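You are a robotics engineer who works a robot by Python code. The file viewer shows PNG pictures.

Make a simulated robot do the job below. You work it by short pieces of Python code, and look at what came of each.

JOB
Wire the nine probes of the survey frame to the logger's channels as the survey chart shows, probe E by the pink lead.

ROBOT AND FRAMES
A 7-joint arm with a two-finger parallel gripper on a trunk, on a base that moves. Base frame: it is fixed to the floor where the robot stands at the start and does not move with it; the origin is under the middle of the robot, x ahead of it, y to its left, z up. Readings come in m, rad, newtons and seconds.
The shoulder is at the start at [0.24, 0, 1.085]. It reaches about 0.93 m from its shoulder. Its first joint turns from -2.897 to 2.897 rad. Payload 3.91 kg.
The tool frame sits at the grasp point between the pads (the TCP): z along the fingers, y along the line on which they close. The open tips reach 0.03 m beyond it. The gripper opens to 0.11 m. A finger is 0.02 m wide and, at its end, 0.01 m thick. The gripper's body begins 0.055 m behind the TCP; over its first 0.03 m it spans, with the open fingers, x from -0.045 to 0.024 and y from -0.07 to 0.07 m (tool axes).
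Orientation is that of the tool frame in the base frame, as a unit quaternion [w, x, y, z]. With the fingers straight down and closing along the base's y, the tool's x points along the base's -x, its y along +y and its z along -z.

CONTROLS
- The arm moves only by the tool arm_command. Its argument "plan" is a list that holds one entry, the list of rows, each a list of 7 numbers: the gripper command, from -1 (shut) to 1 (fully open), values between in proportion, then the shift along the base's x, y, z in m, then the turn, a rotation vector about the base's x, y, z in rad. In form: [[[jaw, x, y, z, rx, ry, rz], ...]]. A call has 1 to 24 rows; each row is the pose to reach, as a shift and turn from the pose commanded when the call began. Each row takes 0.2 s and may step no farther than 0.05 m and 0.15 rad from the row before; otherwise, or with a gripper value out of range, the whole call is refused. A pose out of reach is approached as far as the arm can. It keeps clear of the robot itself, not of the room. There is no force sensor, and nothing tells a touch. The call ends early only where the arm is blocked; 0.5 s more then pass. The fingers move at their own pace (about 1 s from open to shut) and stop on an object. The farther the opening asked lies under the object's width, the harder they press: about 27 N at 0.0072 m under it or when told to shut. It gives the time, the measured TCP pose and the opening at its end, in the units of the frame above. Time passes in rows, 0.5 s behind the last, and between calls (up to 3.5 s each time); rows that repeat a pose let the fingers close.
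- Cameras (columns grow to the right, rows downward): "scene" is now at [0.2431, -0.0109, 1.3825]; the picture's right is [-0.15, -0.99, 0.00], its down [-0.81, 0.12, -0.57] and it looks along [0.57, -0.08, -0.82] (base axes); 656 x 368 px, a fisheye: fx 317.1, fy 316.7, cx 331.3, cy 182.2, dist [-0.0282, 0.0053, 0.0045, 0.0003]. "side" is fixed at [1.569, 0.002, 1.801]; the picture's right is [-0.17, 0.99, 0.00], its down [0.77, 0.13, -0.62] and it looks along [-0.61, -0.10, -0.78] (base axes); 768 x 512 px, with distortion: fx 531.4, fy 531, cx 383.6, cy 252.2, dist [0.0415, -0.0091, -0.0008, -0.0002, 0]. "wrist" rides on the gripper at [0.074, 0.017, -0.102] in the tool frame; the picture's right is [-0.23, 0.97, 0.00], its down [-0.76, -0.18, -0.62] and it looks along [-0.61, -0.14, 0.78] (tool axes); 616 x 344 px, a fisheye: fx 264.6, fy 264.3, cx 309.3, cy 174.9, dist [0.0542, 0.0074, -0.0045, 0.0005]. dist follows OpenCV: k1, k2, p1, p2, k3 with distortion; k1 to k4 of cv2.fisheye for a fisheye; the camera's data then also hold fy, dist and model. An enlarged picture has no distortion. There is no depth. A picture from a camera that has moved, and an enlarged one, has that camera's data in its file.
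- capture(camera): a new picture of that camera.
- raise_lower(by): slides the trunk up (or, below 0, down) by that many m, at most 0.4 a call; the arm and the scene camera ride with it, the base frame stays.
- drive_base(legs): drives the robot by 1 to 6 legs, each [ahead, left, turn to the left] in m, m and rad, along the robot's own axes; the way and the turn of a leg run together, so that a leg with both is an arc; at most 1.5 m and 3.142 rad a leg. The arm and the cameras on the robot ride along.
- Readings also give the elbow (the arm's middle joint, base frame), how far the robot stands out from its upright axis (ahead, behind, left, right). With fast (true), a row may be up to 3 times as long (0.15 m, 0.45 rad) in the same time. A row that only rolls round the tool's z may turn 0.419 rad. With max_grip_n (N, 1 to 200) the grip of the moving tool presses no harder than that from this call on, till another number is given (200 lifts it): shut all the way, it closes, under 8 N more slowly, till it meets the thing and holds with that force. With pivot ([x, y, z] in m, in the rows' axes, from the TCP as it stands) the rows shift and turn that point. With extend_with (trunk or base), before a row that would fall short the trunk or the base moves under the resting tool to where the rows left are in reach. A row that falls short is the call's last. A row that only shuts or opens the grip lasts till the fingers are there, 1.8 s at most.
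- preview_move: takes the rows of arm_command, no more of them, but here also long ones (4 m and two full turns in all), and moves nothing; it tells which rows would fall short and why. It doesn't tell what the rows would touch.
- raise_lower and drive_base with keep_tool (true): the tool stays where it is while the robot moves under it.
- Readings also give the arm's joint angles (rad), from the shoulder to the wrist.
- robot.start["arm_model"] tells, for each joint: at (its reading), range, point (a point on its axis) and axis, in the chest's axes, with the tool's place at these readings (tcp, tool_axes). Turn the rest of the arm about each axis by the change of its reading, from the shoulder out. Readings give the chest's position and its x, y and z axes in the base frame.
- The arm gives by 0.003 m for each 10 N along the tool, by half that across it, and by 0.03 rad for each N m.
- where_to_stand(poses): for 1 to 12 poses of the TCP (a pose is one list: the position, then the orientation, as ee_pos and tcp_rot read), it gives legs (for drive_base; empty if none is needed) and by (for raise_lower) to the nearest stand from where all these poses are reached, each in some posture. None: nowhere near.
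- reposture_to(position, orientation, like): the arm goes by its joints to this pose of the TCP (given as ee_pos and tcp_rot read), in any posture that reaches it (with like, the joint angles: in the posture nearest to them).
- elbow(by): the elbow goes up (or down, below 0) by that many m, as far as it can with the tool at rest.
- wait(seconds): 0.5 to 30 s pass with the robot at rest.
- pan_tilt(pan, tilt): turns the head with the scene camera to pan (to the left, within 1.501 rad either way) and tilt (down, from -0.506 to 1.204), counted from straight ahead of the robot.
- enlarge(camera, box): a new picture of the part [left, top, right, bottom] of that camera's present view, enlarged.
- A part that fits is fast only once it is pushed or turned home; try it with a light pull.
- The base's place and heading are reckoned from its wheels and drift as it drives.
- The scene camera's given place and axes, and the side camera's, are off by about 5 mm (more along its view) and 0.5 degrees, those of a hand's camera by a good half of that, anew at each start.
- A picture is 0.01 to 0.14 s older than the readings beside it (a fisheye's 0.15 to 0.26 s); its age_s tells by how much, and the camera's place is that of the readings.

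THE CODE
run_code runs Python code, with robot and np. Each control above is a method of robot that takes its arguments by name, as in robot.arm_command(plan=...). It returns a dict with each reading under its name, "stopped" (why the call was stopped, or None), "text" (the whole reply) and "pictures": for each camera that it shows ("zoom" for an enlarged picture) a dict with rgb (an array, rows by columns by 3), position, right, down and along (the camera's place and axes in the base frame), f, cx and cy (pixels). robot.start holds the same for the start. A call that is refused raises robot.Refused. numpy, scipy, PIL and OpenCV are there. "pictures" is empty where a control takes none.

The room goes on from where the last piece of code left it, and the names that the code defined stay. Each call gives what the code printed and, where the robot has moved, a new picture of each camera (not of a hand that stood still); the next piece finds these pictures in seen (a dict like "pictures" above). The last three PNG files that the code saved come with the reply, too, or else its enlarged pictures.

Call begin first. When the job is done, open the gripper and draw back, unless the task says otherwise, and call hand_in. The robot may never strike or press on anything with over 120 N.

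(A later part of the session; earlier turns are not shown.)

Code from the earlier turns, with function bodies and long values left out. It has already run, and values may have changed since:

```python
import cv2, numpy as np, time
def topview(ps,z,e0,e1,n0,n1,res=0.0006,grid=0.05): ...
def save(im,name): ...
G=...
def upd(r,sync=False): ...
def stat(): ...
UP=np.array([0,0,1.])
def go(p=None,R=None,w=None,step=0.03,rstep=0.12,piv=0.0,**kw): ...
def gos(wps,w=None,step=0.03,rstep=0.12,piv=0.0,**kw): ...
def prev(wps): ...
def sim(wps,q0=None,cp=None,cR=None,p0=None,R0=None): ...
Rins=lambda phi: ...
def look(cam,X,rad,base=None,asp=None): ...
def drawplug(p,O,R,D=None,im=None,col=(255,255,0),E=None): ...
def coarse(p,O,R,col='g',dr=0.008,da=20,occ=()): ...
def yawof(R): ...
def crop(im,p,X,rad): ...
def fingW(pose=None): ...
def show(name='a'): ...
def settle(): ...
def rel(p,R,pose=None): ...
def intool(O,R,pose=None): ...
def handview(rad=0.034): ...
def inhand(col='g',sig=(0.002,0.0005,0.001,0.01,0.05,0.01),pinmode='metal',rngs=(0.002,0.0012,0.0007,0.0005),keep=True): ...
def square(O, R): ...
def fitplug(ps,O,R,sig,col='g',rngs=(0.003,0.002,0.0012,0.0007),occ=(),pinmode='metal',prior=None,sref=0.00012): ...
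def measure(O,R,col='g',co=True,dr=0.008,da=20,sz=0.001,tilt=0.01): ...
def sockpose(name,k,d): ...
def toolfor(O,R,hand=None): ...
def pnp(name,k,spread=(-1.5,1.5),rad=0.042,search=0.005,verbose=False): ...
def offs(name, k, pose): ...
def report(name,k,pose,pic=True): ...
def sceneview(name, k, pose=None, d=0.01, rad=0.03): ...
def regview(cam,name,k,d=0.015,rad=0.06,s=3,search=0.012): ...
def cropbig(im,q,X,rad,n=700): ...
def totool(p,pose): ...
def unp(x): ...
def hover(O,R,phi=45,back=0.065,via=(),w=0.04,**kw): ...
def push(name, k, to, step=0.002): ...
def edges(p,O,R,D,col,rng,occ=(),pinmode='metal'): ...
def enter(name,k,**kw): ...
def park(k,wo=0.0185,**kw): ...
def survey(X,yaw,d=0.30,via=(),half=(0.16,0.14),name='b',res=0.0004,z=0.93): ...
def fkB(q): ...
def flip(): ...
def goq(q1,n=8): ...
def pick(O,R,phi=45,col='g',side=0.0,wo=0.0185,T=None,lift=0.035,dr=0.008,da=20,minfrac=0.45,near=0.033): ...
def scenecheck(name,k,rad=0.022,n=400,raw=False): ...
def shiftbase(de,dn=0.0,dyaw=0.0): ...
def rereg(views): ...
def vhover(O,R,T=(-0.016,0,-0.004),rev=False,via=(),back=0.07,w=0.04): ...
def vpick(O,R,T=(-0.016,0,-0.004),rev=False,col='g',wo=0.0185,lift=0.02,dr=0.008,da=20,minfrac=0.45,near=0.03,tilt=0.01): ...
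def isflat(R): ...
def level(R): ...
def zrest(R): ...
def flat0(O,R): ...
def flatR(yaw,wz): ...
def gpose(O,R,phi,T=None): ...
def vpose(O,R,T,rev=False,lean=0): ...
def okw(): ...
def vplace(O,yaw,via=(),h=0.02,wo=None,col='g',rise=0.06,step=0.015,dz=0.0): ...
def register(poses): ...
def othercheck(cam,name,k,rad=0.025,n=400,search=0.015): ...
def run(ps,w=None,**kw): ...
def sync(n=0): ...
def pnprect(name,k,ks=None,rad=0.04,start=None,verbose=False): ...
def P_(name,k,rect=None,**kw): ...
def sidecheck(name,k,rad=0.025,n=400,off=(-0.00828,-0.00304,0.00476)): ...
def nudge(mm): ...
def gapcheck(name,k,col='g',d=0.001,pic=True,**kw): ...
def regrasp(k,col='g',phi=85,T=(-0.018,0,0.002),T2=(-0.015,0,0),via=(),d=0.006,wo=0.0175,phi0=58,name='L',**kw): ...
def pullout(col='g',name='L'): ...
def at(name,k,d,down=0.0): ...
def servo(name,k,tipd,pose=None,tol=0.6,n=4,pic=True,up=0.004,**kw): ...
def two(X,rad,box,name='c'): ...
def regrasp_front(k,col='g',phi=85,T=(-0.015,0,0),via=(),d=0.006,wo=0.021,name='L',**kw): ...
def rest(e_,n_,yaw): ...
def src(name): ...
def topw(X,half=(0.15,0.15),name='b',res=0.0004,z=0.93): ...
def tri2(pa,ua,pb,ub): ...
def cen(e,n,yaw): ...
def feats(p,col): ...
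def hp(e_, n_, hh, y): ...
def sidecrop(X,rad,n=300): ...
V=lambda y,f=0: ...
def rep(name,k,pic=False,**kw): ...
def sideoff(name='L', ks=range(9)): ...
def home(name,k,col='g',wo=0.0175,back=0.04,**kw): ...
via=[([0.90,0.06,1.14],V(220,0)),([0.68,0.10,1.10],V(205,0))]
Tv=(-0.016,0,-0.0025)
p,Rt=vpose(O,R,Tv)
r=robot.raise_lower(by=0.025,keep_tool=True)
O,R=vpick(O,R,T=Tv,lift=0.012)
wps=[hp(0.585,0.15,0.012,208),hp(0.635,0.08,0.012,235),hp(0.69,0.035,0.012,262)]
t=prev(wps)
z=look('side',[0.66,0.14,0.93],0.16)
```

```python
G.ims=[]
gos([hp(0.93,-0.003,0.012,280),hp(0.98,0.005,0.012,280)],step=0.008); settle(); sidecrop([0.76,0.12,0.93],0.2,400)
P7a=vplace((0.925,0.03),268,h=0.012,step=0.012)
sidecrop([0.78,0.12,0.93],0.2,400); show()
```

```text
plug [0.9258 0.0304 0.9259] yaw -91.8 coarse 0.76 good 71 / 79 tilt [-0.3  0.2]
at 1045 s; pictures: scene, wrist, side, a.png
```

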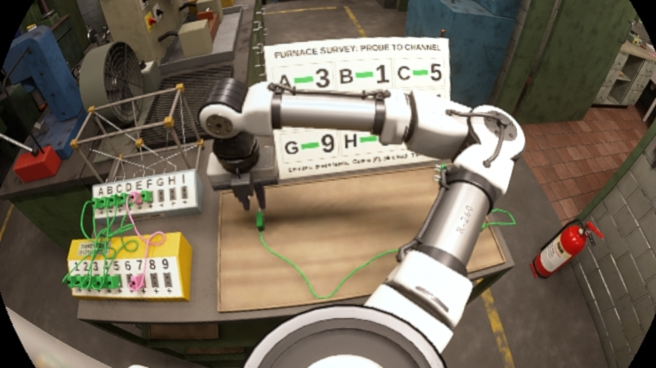

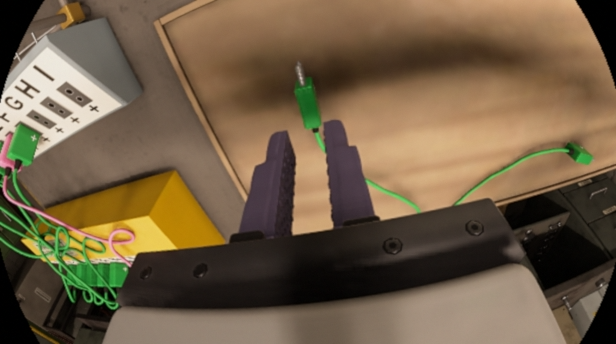

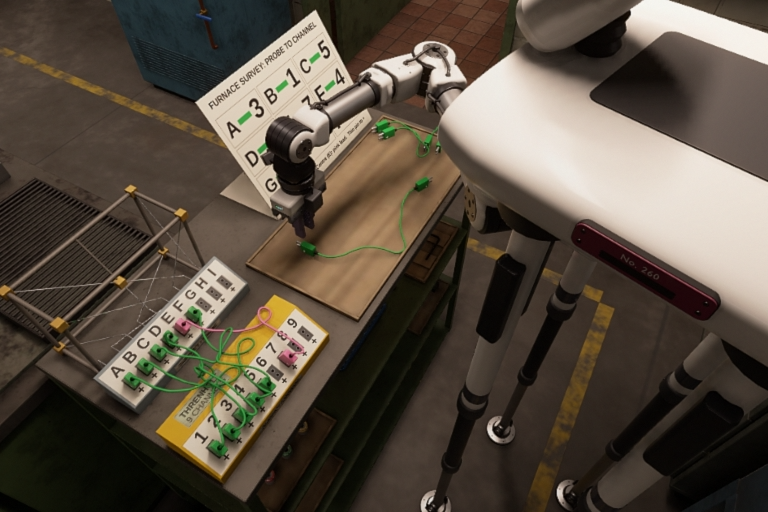

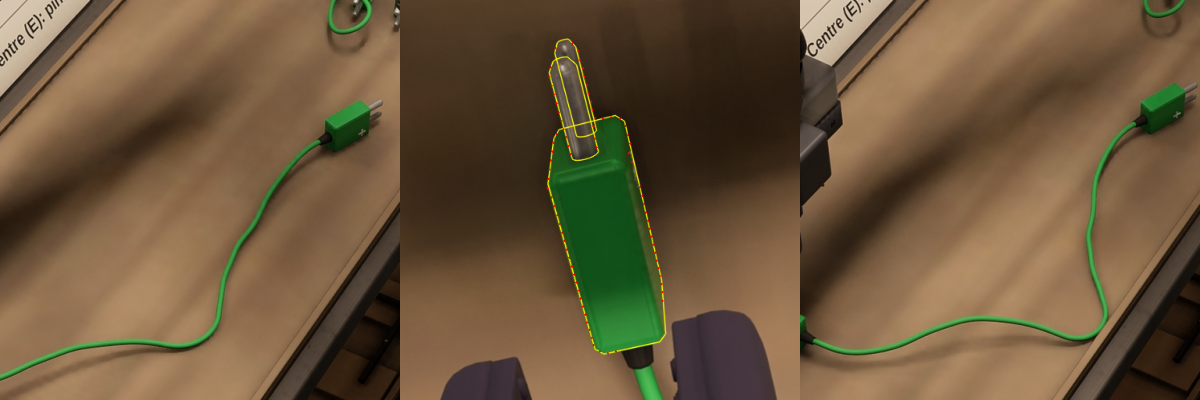

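```python
G.ims=[]
gos([(G.p+UP*0.05,G.R),([1.05,0.10,1.16],V(255,0))]); settle()
shiftbase(-0.195,0.0,0)
register((([1.13,0.16,1.13],Rins(65),'L',7),([1.12,0.05,1.10],Rins(90),'F',7)))
print(G.pan['L'][0],G.pan['F'][0])
O,R=P7a
via=[([1.04,0.09,1.12],V(268,20))]
p,Rt=gpose(O,R,45); wps=via+[(p-Rt[:,2]*0.065+UP*0.03,Rt),(p-Rt[:,2]*0.065,Rt),(p,Rt)]; sim(wps); t=prev(wps); print(t)
if t.startswith('every'):
    hover(O,R,45,via=via)
    O,R,I=measure(O,R,'g',dr=0.010,da=12,sz=0.0007)
show()
```

```text
drove None [-0.198  -0.0017  0.0002] base [0.692 0.632 0.   ] -105.0766866770587
t 1050.2 p [0.8468 0.0977 1.16  ] err_mm [-4.  0.  0.] rot_deg [-0.55 -0.43 -0.06] w 0.0189 q [ 0.26  1.91 -1.2   2.1   2.04 -1.7  -1.21] elb [0.49 0.1  1.3 ] chestz 1.17
6 [1.1668 1.5619 1.2386] [0.0449 0.0137 0.1263] [-4.9686 -1.7744  0.6   ]
6 [ 0.2502 -0.2471 -1.1952] [0.0092 0.1241 0.2141] [-0.8151  1.4889  0.5   ]
rereg [0.7085 0.6574 0.0217] 0.17021871372291508
[1.2288 0.1703 0.9537] [ 1.2116 -0.033   0.9535]
[1.04 0.09 1.12] q [-0.35  1.94 -1.49  1.82  1.63 -1.68 -1.21] err 0.0 elb [0.69 0.07 1.3 ] wr [1.04 0.16 1.31]
[0.928 0.112 1.021] q [-0.25  1.99 -1.76  2.37  1.18 -1.71 -0.75] err 0.0 elb [0.66 0.07 1.31] wr [0.93 0.26 1.17]
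[0.928 0.112 0.991] q [-0.28  1.95 -1.85  2.37  1.12 -1.69 -0.7 ] err 0.0 elb [0.67 0.06 1.29] wr [0.93 0.26 1.14]
[0.927 0.066 0.945] q [-0.26  1.9  -1.99  2.28  0.97 -1.59 -0.75] err 0.0 elb [0.66 0.06 1.27] wr [0.93 0.21 1.09]
every row is in reach
plug [0.9238 0.032  0.9247] yaw -92.3 coarse 0.75 good 68 / 77 tilt [-0.3 -0.2]
at 1058 s; pictures: scene, wrist, side, a.png
```

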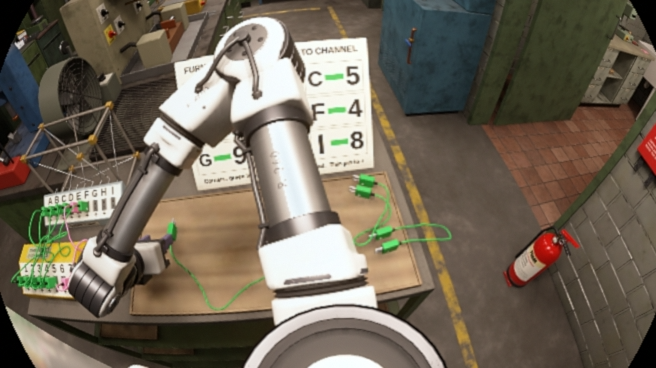

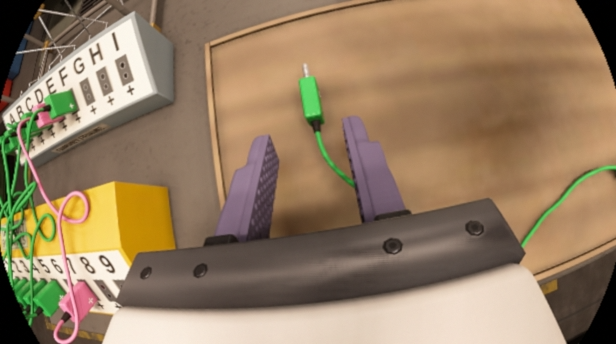

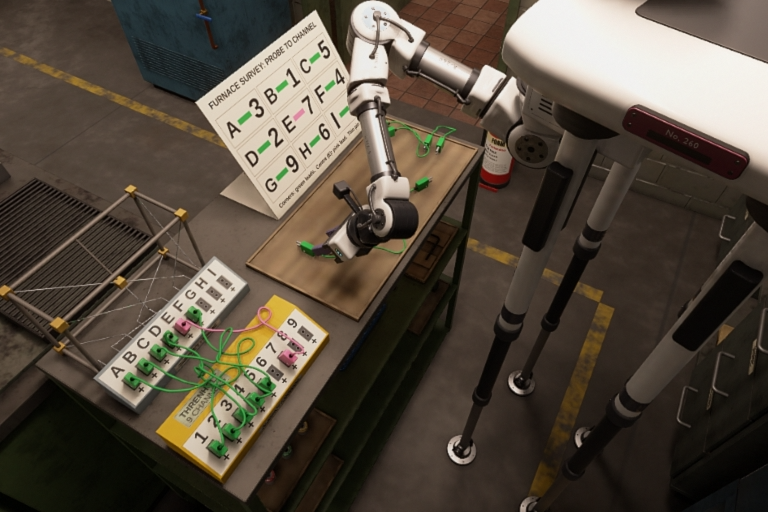

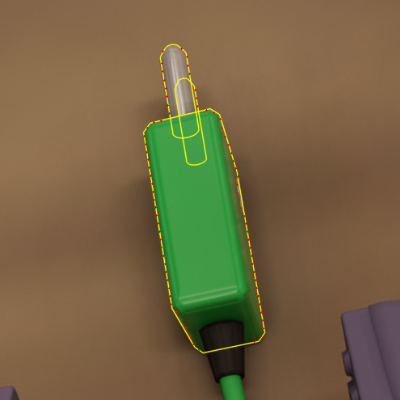

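```python
G.ims=[]
O,R=pick(O,R,45,'g',lift=0.015); G.ims=G.ims[-1:]
wps=[([0.975,0.05,0.972],V(270,35)),([1.03,0.05,1.0],V(270,15)),([1.065,0.10,1.04],V(270,0)),([1.10,0.17,1.055],V(270,-10)),at('L',8,0.045),at('L',8,0.030)]
sim(wps); t=prev(wps); print(t)
gos(wps[:2],step=0.01); sidecrop([0.82,0.12,0.93],0.2,400)
gos(wps[2:],step=0.01); settle(); sidecrop([0.88,0.14,0.93],0.2,400)
report('L',8,P_('L',8,spread=(-1,-3))); show()
```

```text
plug [0.9237 0.0321 0.9247] yaw -92.3 coarse 0.77 good 68 / 77 tilt [-0.3 -0.2]
plug [0.9243 0.0295 0.9245] yaw -92.4 coarse 0.74 good 67 / 71 tilt [-0.3 -0. ]
t 1062.9 p [0.9257 0.0652 0.9459] err_mm [-0.9  0.3  1.8] rot_deg [-0.57 -0.37  0.3 ] w 0.0186 q [-0.25  1.87 -1.98  2.28  0.95 -1.63 -0.76] elb [0.65 0.05 1.26] chestz 1.17
plug [0.9236 0.0297 0.9246] yaw -92.5 coarse 0.66 good 48 / 48 tilt [-0.2 -0. ]
before grip [10.4534  1.0959 39.5775]
in hand [10.9967 -0.26   39.0574] phi 44.5 d [ 0.02  0.19  0.64 -0.   -0.41  0.27] sd [0.21 0.09 0.48 0.23 0.61 0.18] good 31 / 31 w 0.0118
[0.975 0.05  0.972] q [-0.24  1.88 -1.84  2.11  1.17 -1.49 -1.  ] err 0.0 elb [0.66 0.06 1.27] wr [0.97 0.17 1.14]
[1.03 0.05 1.  ] q [-0.3   1.81 -1.69  1.81  1.53 -1.47 -1.3 ] err 0.0 elb [0.68 0.05 1.25] wr [1.03 0.1  1.2 ]
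[1.065 0.1   1.04 ] q [-0.38  1.78 -1.57  1.67  1.78 -1.55 -1.35] err 0.0 elb [0.71 0.06 1.25] wr [1.06 0.1  1.25]
[1.1   0.17  1.055] q [-0.5   1.75 -1.52  1.62  1.92 -1.57 -1.28] err 0.0 elb [0.75 0.06 1.23] wr [1.1  0.13 1.26]
[1.109 0.195 1.033] q [-0.52  1.69 -1.53  1.61  1.94 -1.53 -1.25] err 0.0 elb [0.76 0.07 1.21] wr [1.11 0.14 1.23]
[1.109 0.187 1.02 ] q [-0.52  1.67 -1.54  1.6   1.93 -1.52 -1.27] err 0.0 elb [0.75 0.06 1.21] wr [1.11 0.13 1.22]
every row is in reach
tip [ 1.51  0.13 17.05] ang [ 0.3  0.1 -0.3] holes 6 rms 0.04 sd [0.15 0.11 0.39]
at 1073 s; pictures: scene, wrist, side, a.png
```

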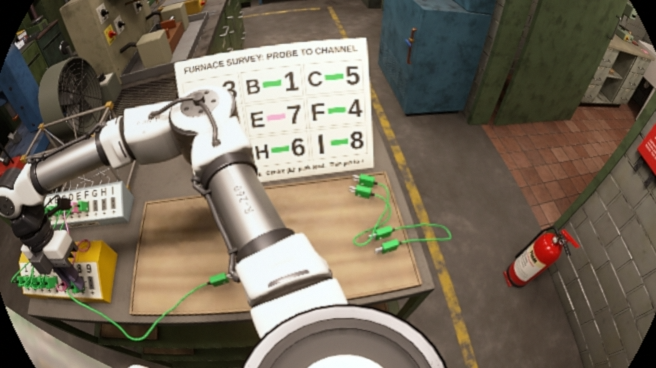

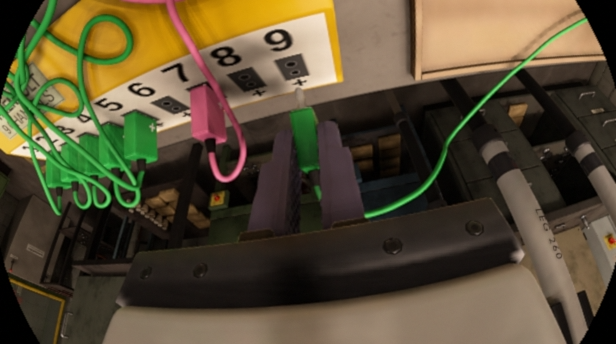

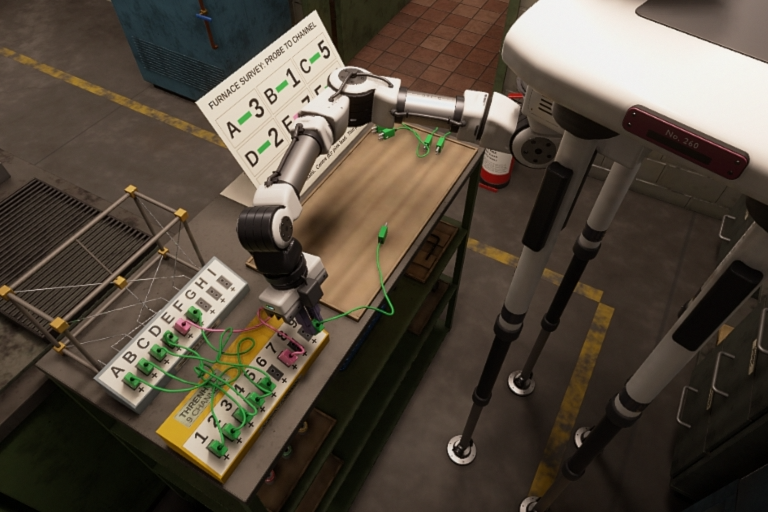

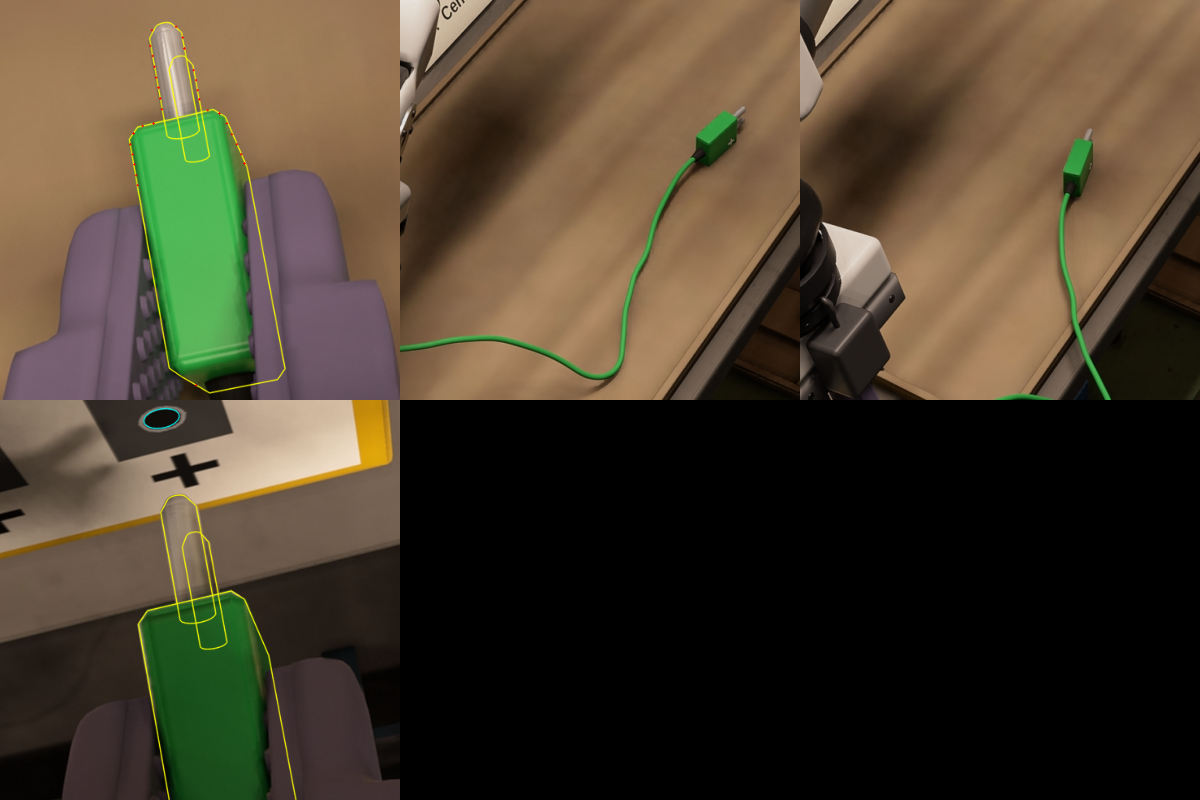

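```python
G.ims=[]
r=robot.pan_tilt(pan=0.45,tilt=0.85); upd(r)
servo('L',8,0.003,None,spread=(-1,-3))
scenecheck('L',8,raw=True); G.ims.pop(-2)
try:
    park(8,spread=(-1,-3))
    p=look('side',[0.82,0.15,0.93],0.12); p['position']=p['position']+G.soff
    save(topview([p],0.93,0.72,0.94,0.04,0.26,0.0004,0.02),'b')
finally: show()
```

```text
tip [0.84 1.67 3.44] ang [ 0.3  0.1 -0.2] holes 4 rms 0.04 sd [0.24 0.2  0.51]
tip [ 0.04 -0.02  3.21] ang [ 0.3  0.1 -0.2] holes 4 rms 0.04 sd [0.23 0.2  0.51]
tip [ 0.04 -0.02  3.21] ang [ 0.3  0.1 -0.2] holes 4 rms 0.04 sd [0.23 0.2  0.51]
cmd 5.5 tip [ 0.14  0.19 -4.23] ang [ 0.3  0.1 -0.3] holes 4 rms 0.05 sd [0.25 0.2  0.5 ]
tip [ 0.01 -0.04 -8.63] ang [ 0.2  0.2 -0.2] holes 4 rms 0.03 sd [0.25 0.2  0.49]
at 1084 s; pictures: scene, wrist, side, b.png, a.png
```

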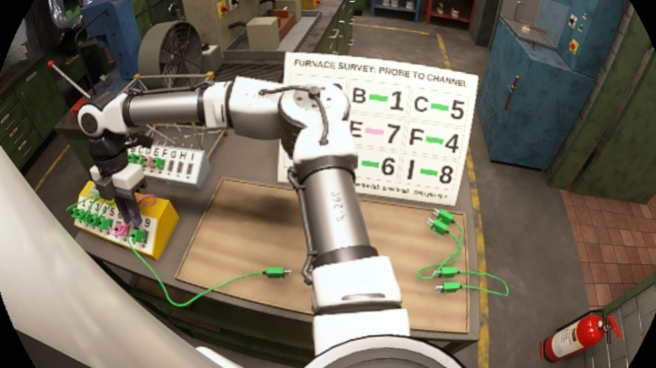

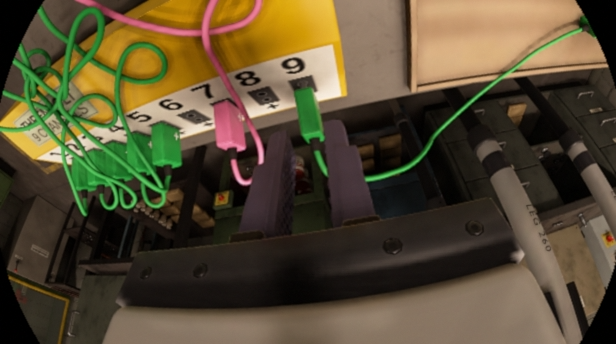

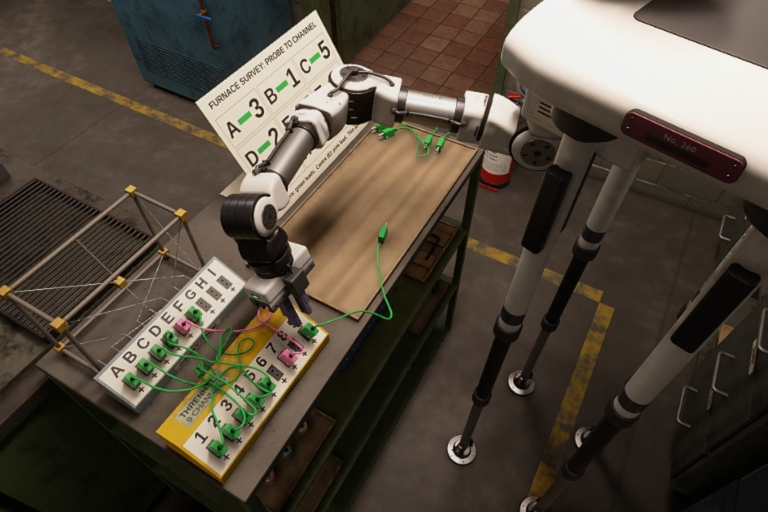

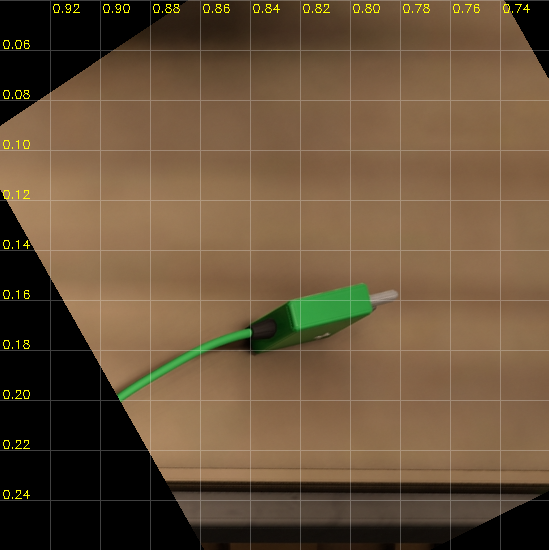

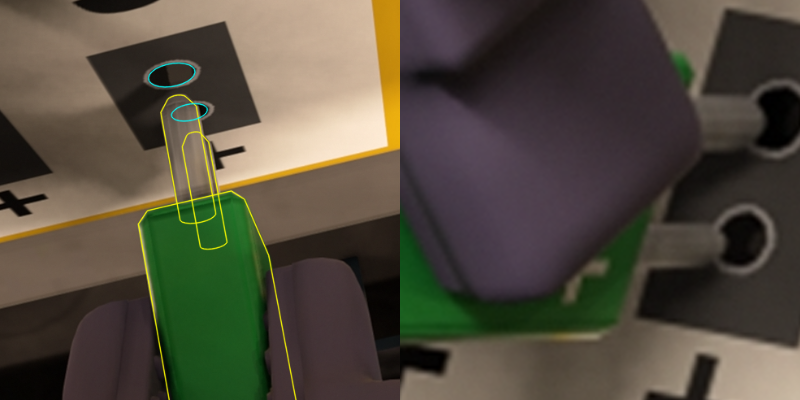

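```python
G.ims=[]
O,R=rest(0.798,0.157,193)
via=[([1.07,0.16,1.10],V(255,-5)),([0.95,0.15,1.08],V(210,20))]
p,Rt=gpose(O,R,45); wps=via+[(p-Rt[:,2]*0.065+UP*0.03,Rt),(p,Rt)]; t=prev(wps); print(t)
hover(O,R,45,via=via)
O,R,I=measure(O,R,'g',dr=0.012,da=15,sz=0.0007); G.ims=[]
assert I['good']>0.6*I['tot']
O,R=pick(O,R,45,'g'); G.ims=G.ims[-1:]
wps=[([0.95,0.17,1.06],V(215,20)),([1.08,0.22,1.12],V(250,0)),([1.19,0.26,1.08],V(270,-12)),at('L',5,0.045,0.045),at('L',5,0.028,0.04),at('L',5,0.025)]
t=prev(wps); print(t); assert t.startswith('every')
gos(wps[:4],step=0.02); gos(wps[4:],step=0.01); settle(); sidecrop([1.20,0.18,0.99],0.09,400)
rep('L',5,True,spread=(0,2))
z=look('scene',[1.18,0.19,0.97],0.09); save(z['rgb'],'b'); show()
```

```text
every row is in reach
plug [0.7977 0.162  0.9248] yaw -166.3 coarse 0.66 good 49 / 75 tilt [ 0.4 -0.3]
plug [0.7976 0.162  0.9247] yaw -166.3 coarse 0.75 good 48 / 75 tilt [ 0.5 -0.2]
plug [0.7976 0.1611 0.9244] yaw -166.4 coarse 0.69 good 46 / 73 tilt [ 0.1 -0. ]
t 1092.9 p [0.8318 0.1682 0.9457] err_mm [-0.  -0.6  2.1] rot_deg [-0.33  0.32  0.52] w 0.019 q [-0.35  1.91 -1.99  2.15  1.89 -1.8   0.3 ] elb [0.69 0.06 1.27] chestz 1.164
plug [0.7971 0.161  0.9241] yaw -166.6 coarse 0.67 good 41 / 52 tilt [0.1 0.1]
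before grip [10.6128  0.8449 39.6782]
in hand [10.6655 -0.1173 39.427 ] phi 44.3 d [-0.14  0.06  0.05 -0.1  -0.6   0.19] sd [0.3  0.11 0.67 0.26 0.65 0.19] good 25 / 31 w 0.0118
every row is in reach
tip [ 0.91  2.18 13.3 ] ang [ 0.3 -0.  -0.3] holes 3 rms 0.02 sd [0.17 0.13 0.44]
at 1104 s; pictures: scene, wrist, side, b.png, a.png
```

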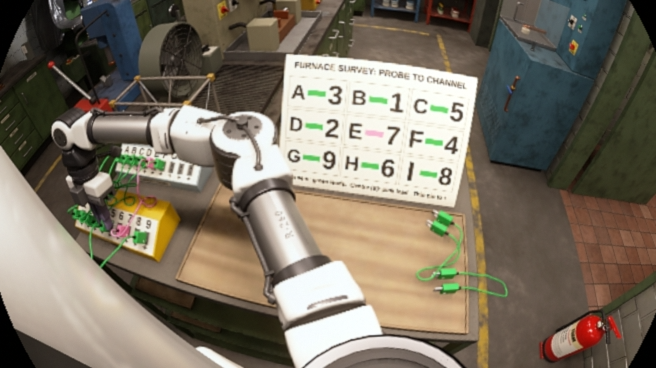

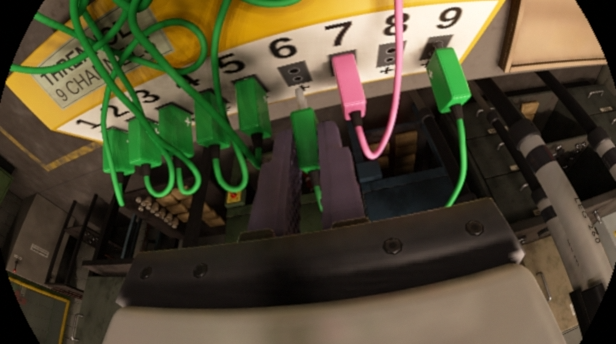

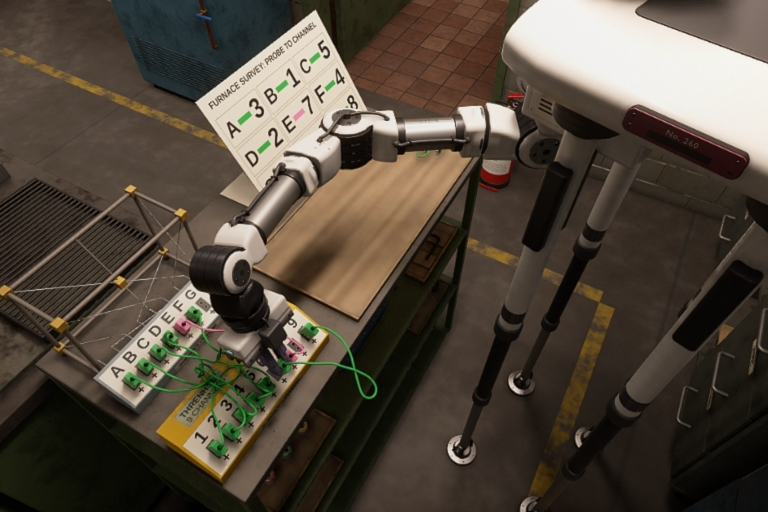

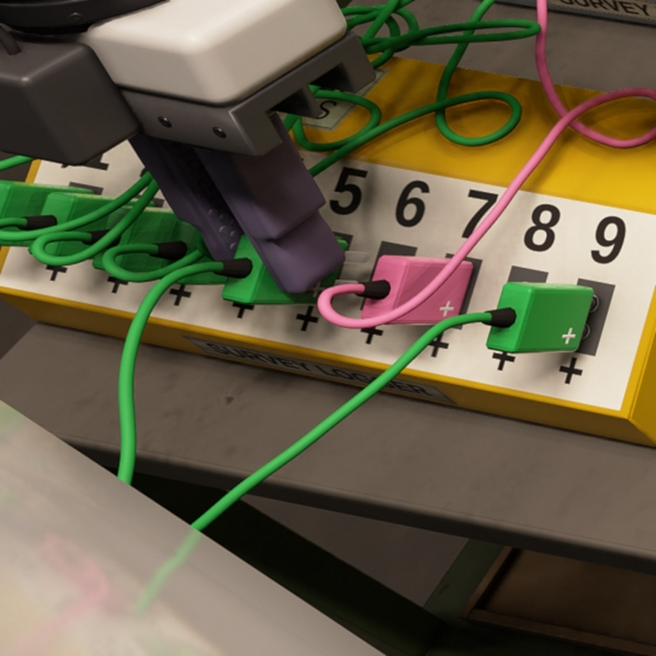

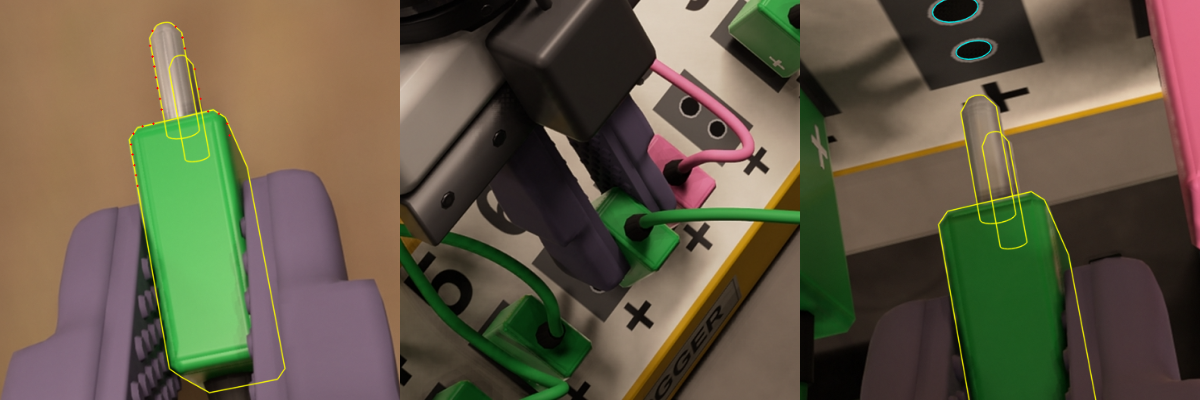

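```python
G.ims=[]
rep('L',5,rect=[5]); rep('L',5,rect=[5,7])
servo('L',5,0.003,None,rect=[5],up=0.003); 
pose=G.pose; rep('L',5,rect=[5,7]); rep('L',5,spread=(0,2)); G.pose=pose
scenecheck('L',5,raw=True); G.ims.pop(-2); sidecheck('L',5,off=sideoff('L',range(7,8))); show()
```

```text
tip [ 0.82  1.23 13.11] ang [ 0.4 -0.  -0.4] holes 40 rms 0.02 sd [0.1  0.15 0.39]
tip [ 0.96  2.22 13.71] ang [ 0.6  0.  -0.3] holes 67 rms 0.04 sd [0.05 0.07 0.13]
tip [ 0.51 -1.67  1.54] ang [ 0.4 -0.  -0.4] holes 36 rms 0.02 sd [0.13 0.12 0.39]
tip [-0.59 -0.94  1.83] ang [ 0.4 -0.  -0.4] holes 35 rms 0.02 sd [0.13 0.12 0.39]
tip [ 0.79 -0.09  4.51] ang [ 0.4 -0.1 -0.4] holes 36 rms 0.02 sd [0.12 0.13 0.4 ]
tip [ 0.63 -0.42  2.21] ang [ 0.4 -0.  -0.3] holes 36 rms 0.00 sd [0.13 0.12 0.4 ]
tip [ 0.63 -0.42  2.21] ang [ 0.4 -0.  -0.3] holes 36 rms 0.00 sd [0.13 0.12 0.4 ]
tip [0.76 0.58 2.65] ang [ 0.6 -0.  -0.3] holes 57 rms 0.04 sd [0.06 0.05 0.14]
tip [0.76 0.55 2.38] ang [ 0.3  0.  -0.2] holes 3 rms 0.04 sd [0.19 0.12 0.41]
side holes [(7, 0), (7, 1)] [[-0.39, 0.53, -0.08], [-0.38, 0.58, -0.1]]
at 1110 s; pictures: scene, wrist, side, a.png
```

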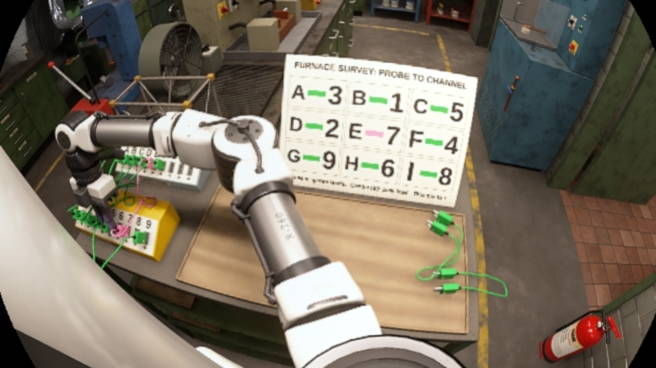

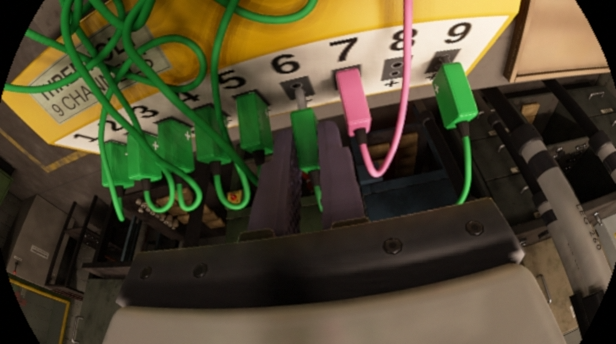

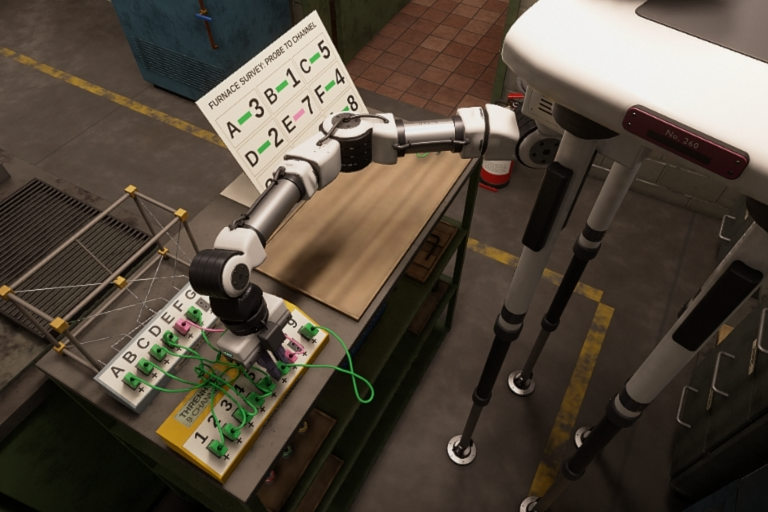

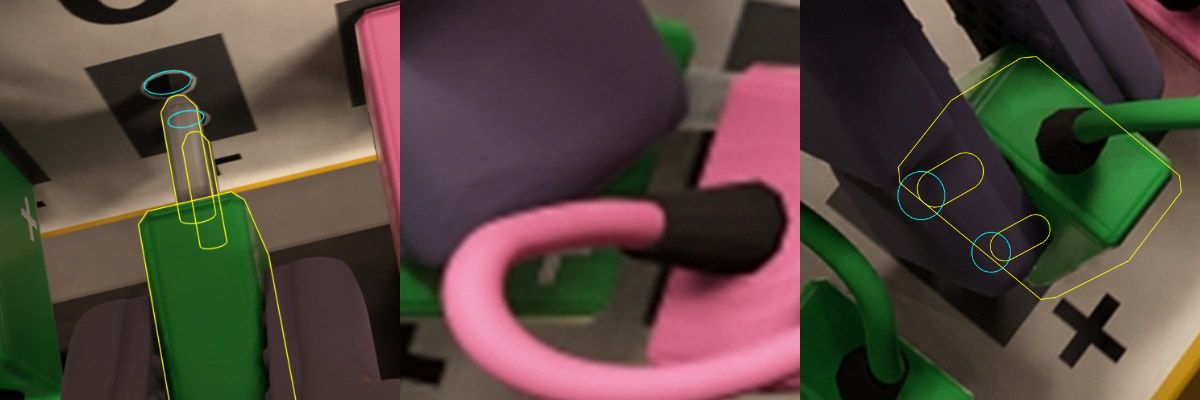

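```python
G.ims=[]
servo('L',5,0.003,None,rect=[5,7],up=0.003,tol=0.5,n=5); 
pose=G.pose; rep('L',5,spread=(0,2)); G.pose=pose
sidecheck('L',5,off=G.soff); show()
```

```text
tip [-0.16 -0.62  3.12] ang [ 0.7 -0.  -0.3] holes 58 rms 0.03 sd [0.06 0.05 0.14]
tip [0.54 0.32 1.97] ang [ 0.6 -0.  -0.3] holes 60 rms 0.03 sd [0.06 0.05 0.13]
tip [-0.36  0.53  3.37] ang [ 0.7 -0.  -0.3] holes 60 rms 0.04 sd [0.06 0.05 0.14]
tip [0.63 0.46 3.36] ang [ 0.6 -0.  -0.3] holes 59 rms 0.03 sd [0.06 0.05 0.14]
tip [0.65 0.58 3.53] ang [ 0.6 -0.  -0.3] holes 60 rms 0.04 sd [0.06 0.05 0.13]
tip [0.65 0.58 3.53] ang [ 0.6 -0.  -0.3] holes 60 rms 0.04 sd [0.06 0.05 0.13]
tip [0.65 0.44 3.15] ang [ 0.3 -0.  -0.3] holes 3 rms 0.04 sd [0.18 0.12 0.41]
at 1117 s; pictures: scene, wrist, side, a.png
```

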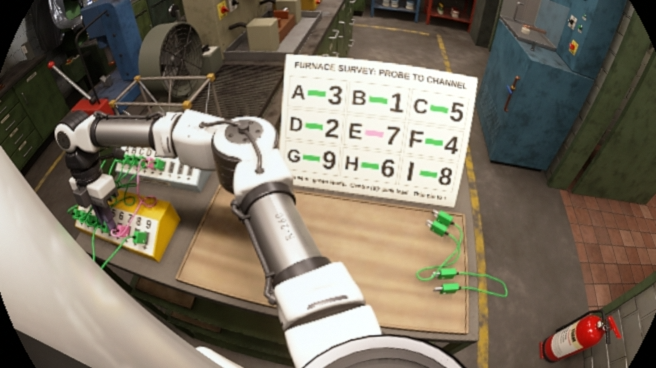

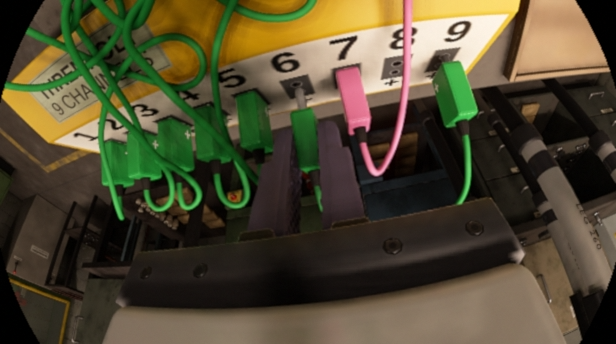

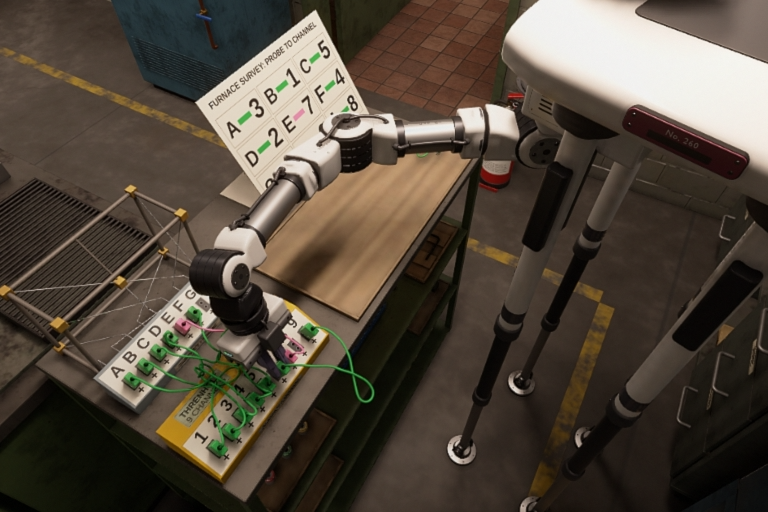

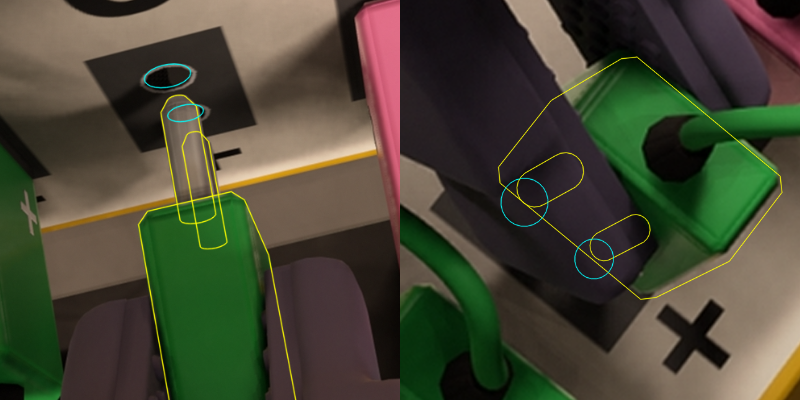

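```python
G.ims=[]
Rp=G.pan['L'][1]; go(G.p-Rp[:,0]*0.0005-Rp[:,1]*0.0009-Rp[:,2]*0.001); settle(); o=rep('L',5,rect=[5,7])
assert abs(o[0])<0.8 and -1.2<o[1]<0.4, o
try: home('L',5,wo=0.0166,rect=[5,7])
finally:
    z=look('scene',[1.19,0.18,0.97],0.06); save(z['rgb'],'b'); show()
```

```text
tip [-0.33 -0.12  2.72] ang [ 0.6 -0.  -0.3] holes 55 rms 0.03 sd [0.06 0.05 0.14]
cmd 5.5 tip [-0.1  -0.41 -3.83] ang [ 0.5 -0.1 -0.2] holes 56 rms 0.03 sd [0.07 0.04 0.14]
cmd 19.5 arm 0.00 tip [ -0.17   6.85 -14.94] ang [0.4 0.3 0.1] holes 25 rms 0.07 sd [0.38 0.08 0.29]
cmd 21.5 arm -0.24 tip [ -0.65  -0.15 -17.58] ang [ 0.3  0.2 -0.1] holes 17 rms 0.03 sd [0.39 0.1  0.42]
t 1122.4 p [1.1981 0.1695 0.9945] err_mm [-3.2  2.5  8.1] rot_deg [-0.4  -0.35 -0.03] w 0.0118 q [-0.78  1.57 -1.5   1.18  1.8  -1.6  -1.42] elb [0.84 0.11 1.17] chestz 1.167
pull: arm 0.14 tip [ -0.1   -0.34 -15.21] ang [ 0.6 -0.1 -0.3] holes 48 rms 0.03 sd [0.1  0.04 0.18]
L 5 gap 0.28 mm sd 0.11 good 47 / 67
at 1127 s; pictures: scene, wrist, side, b.png, a.png
```

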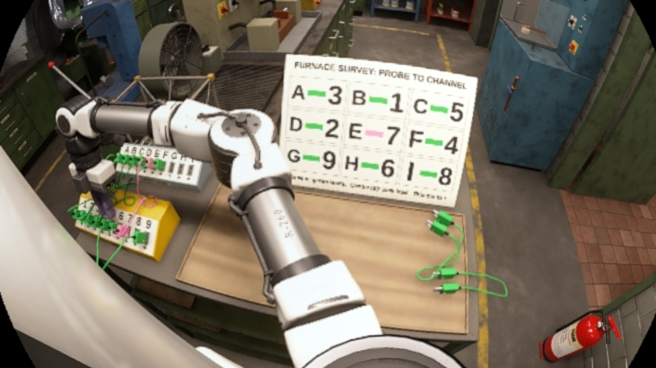

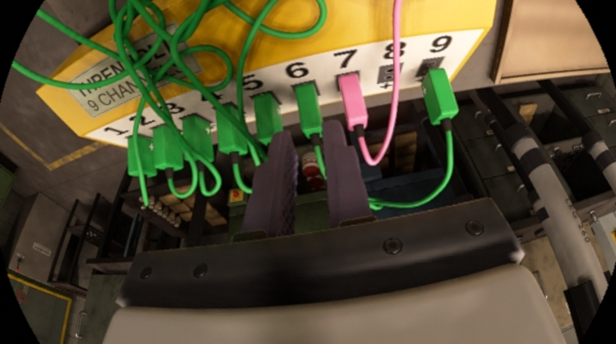

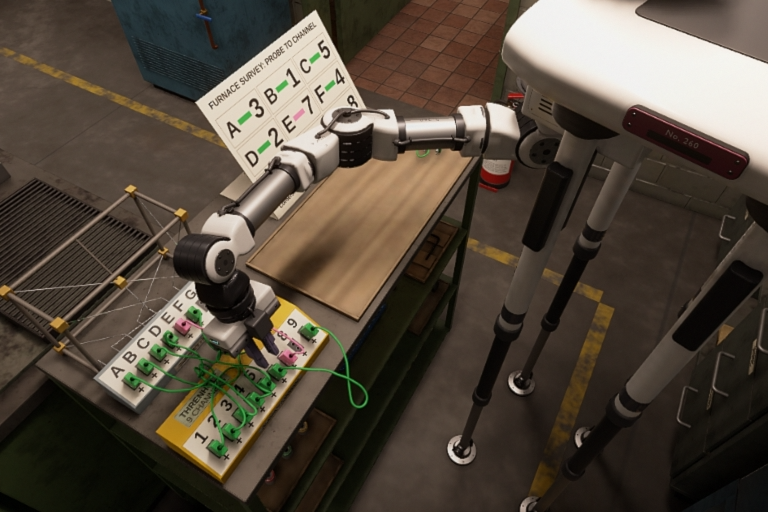

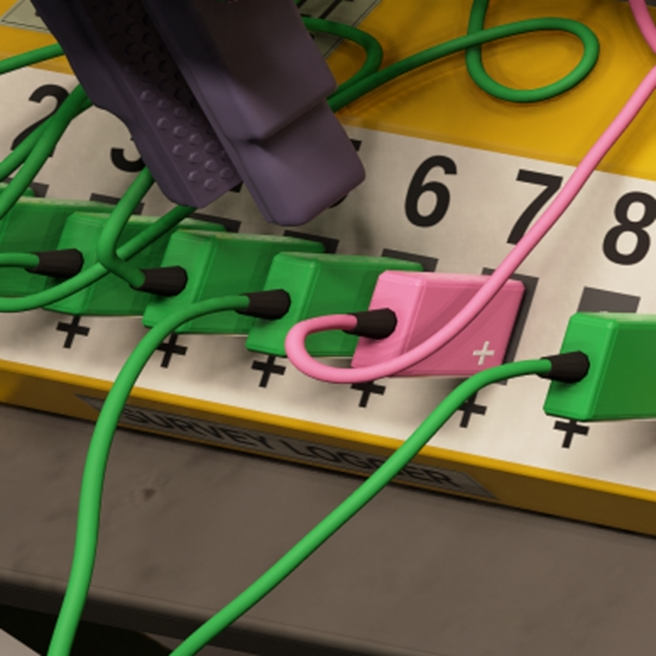

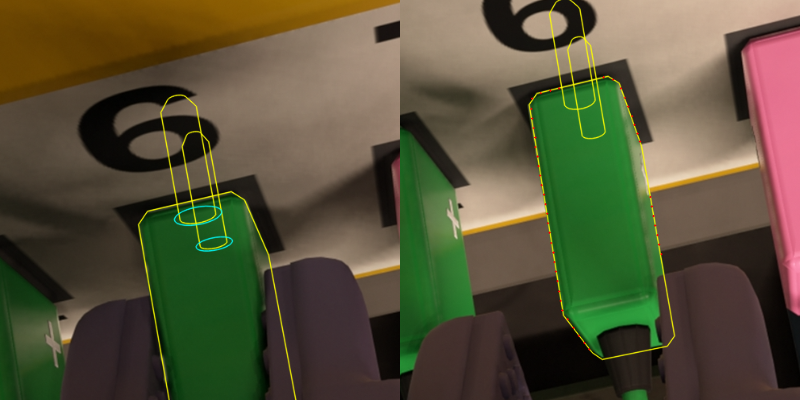

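```python
G.ims=[]
O,R=sockpose('L',8,0.006); p,Rt=gpose(O,R,58,(-0.018,0,0.002))
gos([(G.p+[0,0.005,0.05],G.R),(p-Rt[:,2]*0.07,Rt),(p-Rt[:,2]*0.04,Rt)],w=0.018); settle()
def cmp(name,k,kws):
    for kw in kws:
        try:
            ps=P_(name,k,**kw); print(kw,'tip',((ps[0]+ps[1][:,2]*0.04-G.p-G.R[:,2]*0.04)@G.pan[name][1]*1e3).round(2),'n',G.pn['n'],'sd',(G.pn['sd'][:3]*1e3).round(2))
        except Exception as ex: print(kw,ex)
cmp('L',8,[dict(spread=(-1,)),dict(rect=[7]),dict(rect=[7,8]),dict(rect=[6,7,8])])
gapcheck('L',8,'g',0.006,rect=[6,7,8]); show()
```

```text
{'spread': (-1,)} tip [ 3.86  0.57 -0.73] n 2 sd [0.66 0.51 1.72]
{'rect': [7]} tip [ 3.77 -0.09 -0.82] n 40 sd [0.17 0.19 0.51]
{'rect': [7, 8]} tip [4.17 0.67 0.01] n 63 sd [0.11 0.13 0.23]
{'rect': [6, 7, 8]} tip [4.23 0.72 0.11] n 82 sd [0.11 0.12 0.2 ]
L 8 gap 6.75 mm sd 0.14 good 57 / 81
at 1129 s; pictures: scene, wrist, side, a.png
```

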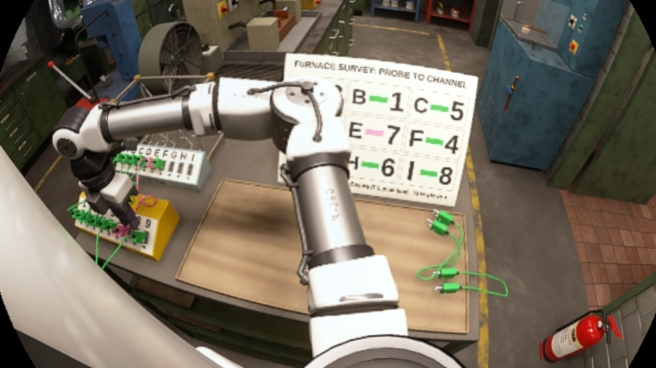

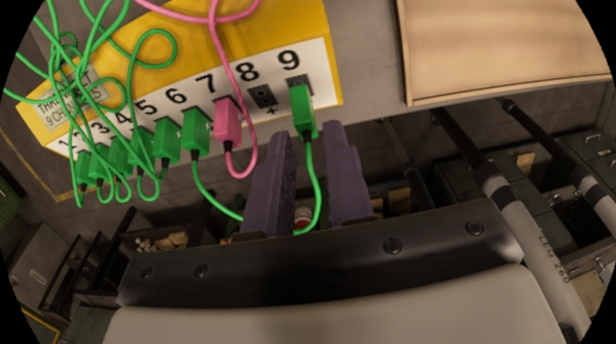

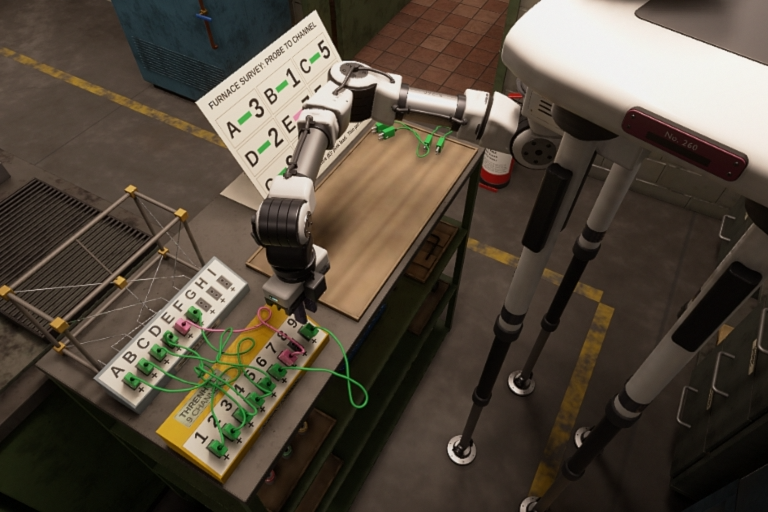

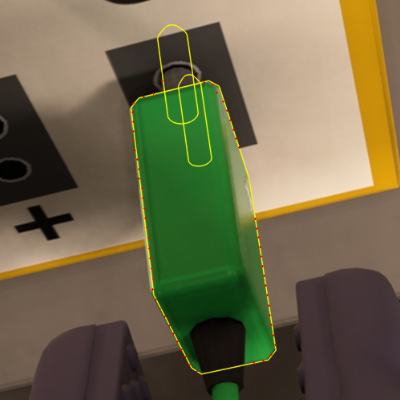

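```python
G.ims=[]
try:
    regrasp(8,rect=[6,7,8],wo=0.018)
    pullout()
    pF,RF=at('F',7,0.030)
    wps=[(np.array([1.13,0.22,1.10]),G.R),(np.array([1.19,0.19,1.17]),G.R),(np.array([1.18,0.10,1.16]),G.R),(np.array([1.13,0.045,1.10]),RF),at('F',7,0.06),at('F',7,0.03)]
    t=prev(wps); print(t); assert t.startswith('every')
    gos(wps[:3],step=0.02); gos(wps[3:],step=0.015); settle(); stat()
    rep('F',7,True,spread=(0,))
    z=look('side',[1.18,0.09,0.98],0.18); save(z['rgb'],'c')
finally: show()
```

```text
L 8 gap 6.79 mm sd 0.14 good 56 / 81
near [-0.6  -2.38 -0.75]
near [ 0.04 -3.27 -0.32]
near [ 0.96  0.09 -2.46]
around [ 0.02 -0.81  1.37]
turned [1.33 1.35 0.31]
t 1141.8 p [1.1105 0.1961 1.0007] err_mm [-1.7  0.4  2.8] rot_deg [-0.18 -0.17  0.15] w 0.012 q [-0.7   1.8  -1.71  1.82  1.43 -1.66 -0.9 ] elb [0.81 0.1  1.25] chestz 1.17
hand [ 2.0005  0.     45.3831] 0.49258810129422853
t 1144.4 p [1.109  0.2101 1.0251] err_mm [-3.3  0.4  2.9] rot_deg [-0.25 -0.26  0.17] w 0.0119 q [-0.71  1.83 -1.67  1.83  1.47 -1.7  -0.88] elb [0.81 0.1  1.26] chestz 1.17
in hand [ 1.7515  0.3022 45.402 ] phi 84.6 d [-0.   -0.25 -0.32  0.13 -0.24 -0.2 ] sd [0.36 0.08 0.19 0.27 0.4  0.22] good 17 / 29 w 0.0119
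every row is in reach
t 1151.8 p [1.1204 0.0021 1.0224] err_mm [-1.4 -0.7  2.5] rot_deg [-0.2  -0.68  0.32] w 0.0119 q [-0.53  1.78 -1.7   1.48  1.37 -1.52 -1.39] elb [0.76 0.07 1.24] chestz 1.168
tip [ 1.64  1.59 17.34] ang [ 0.1  0.4 -0.2] holes 5 rms 0.02 sd [0.2  0.15 0.36]
at 1152 s; pictures: scene, wrist, side, c.png, a.png
```

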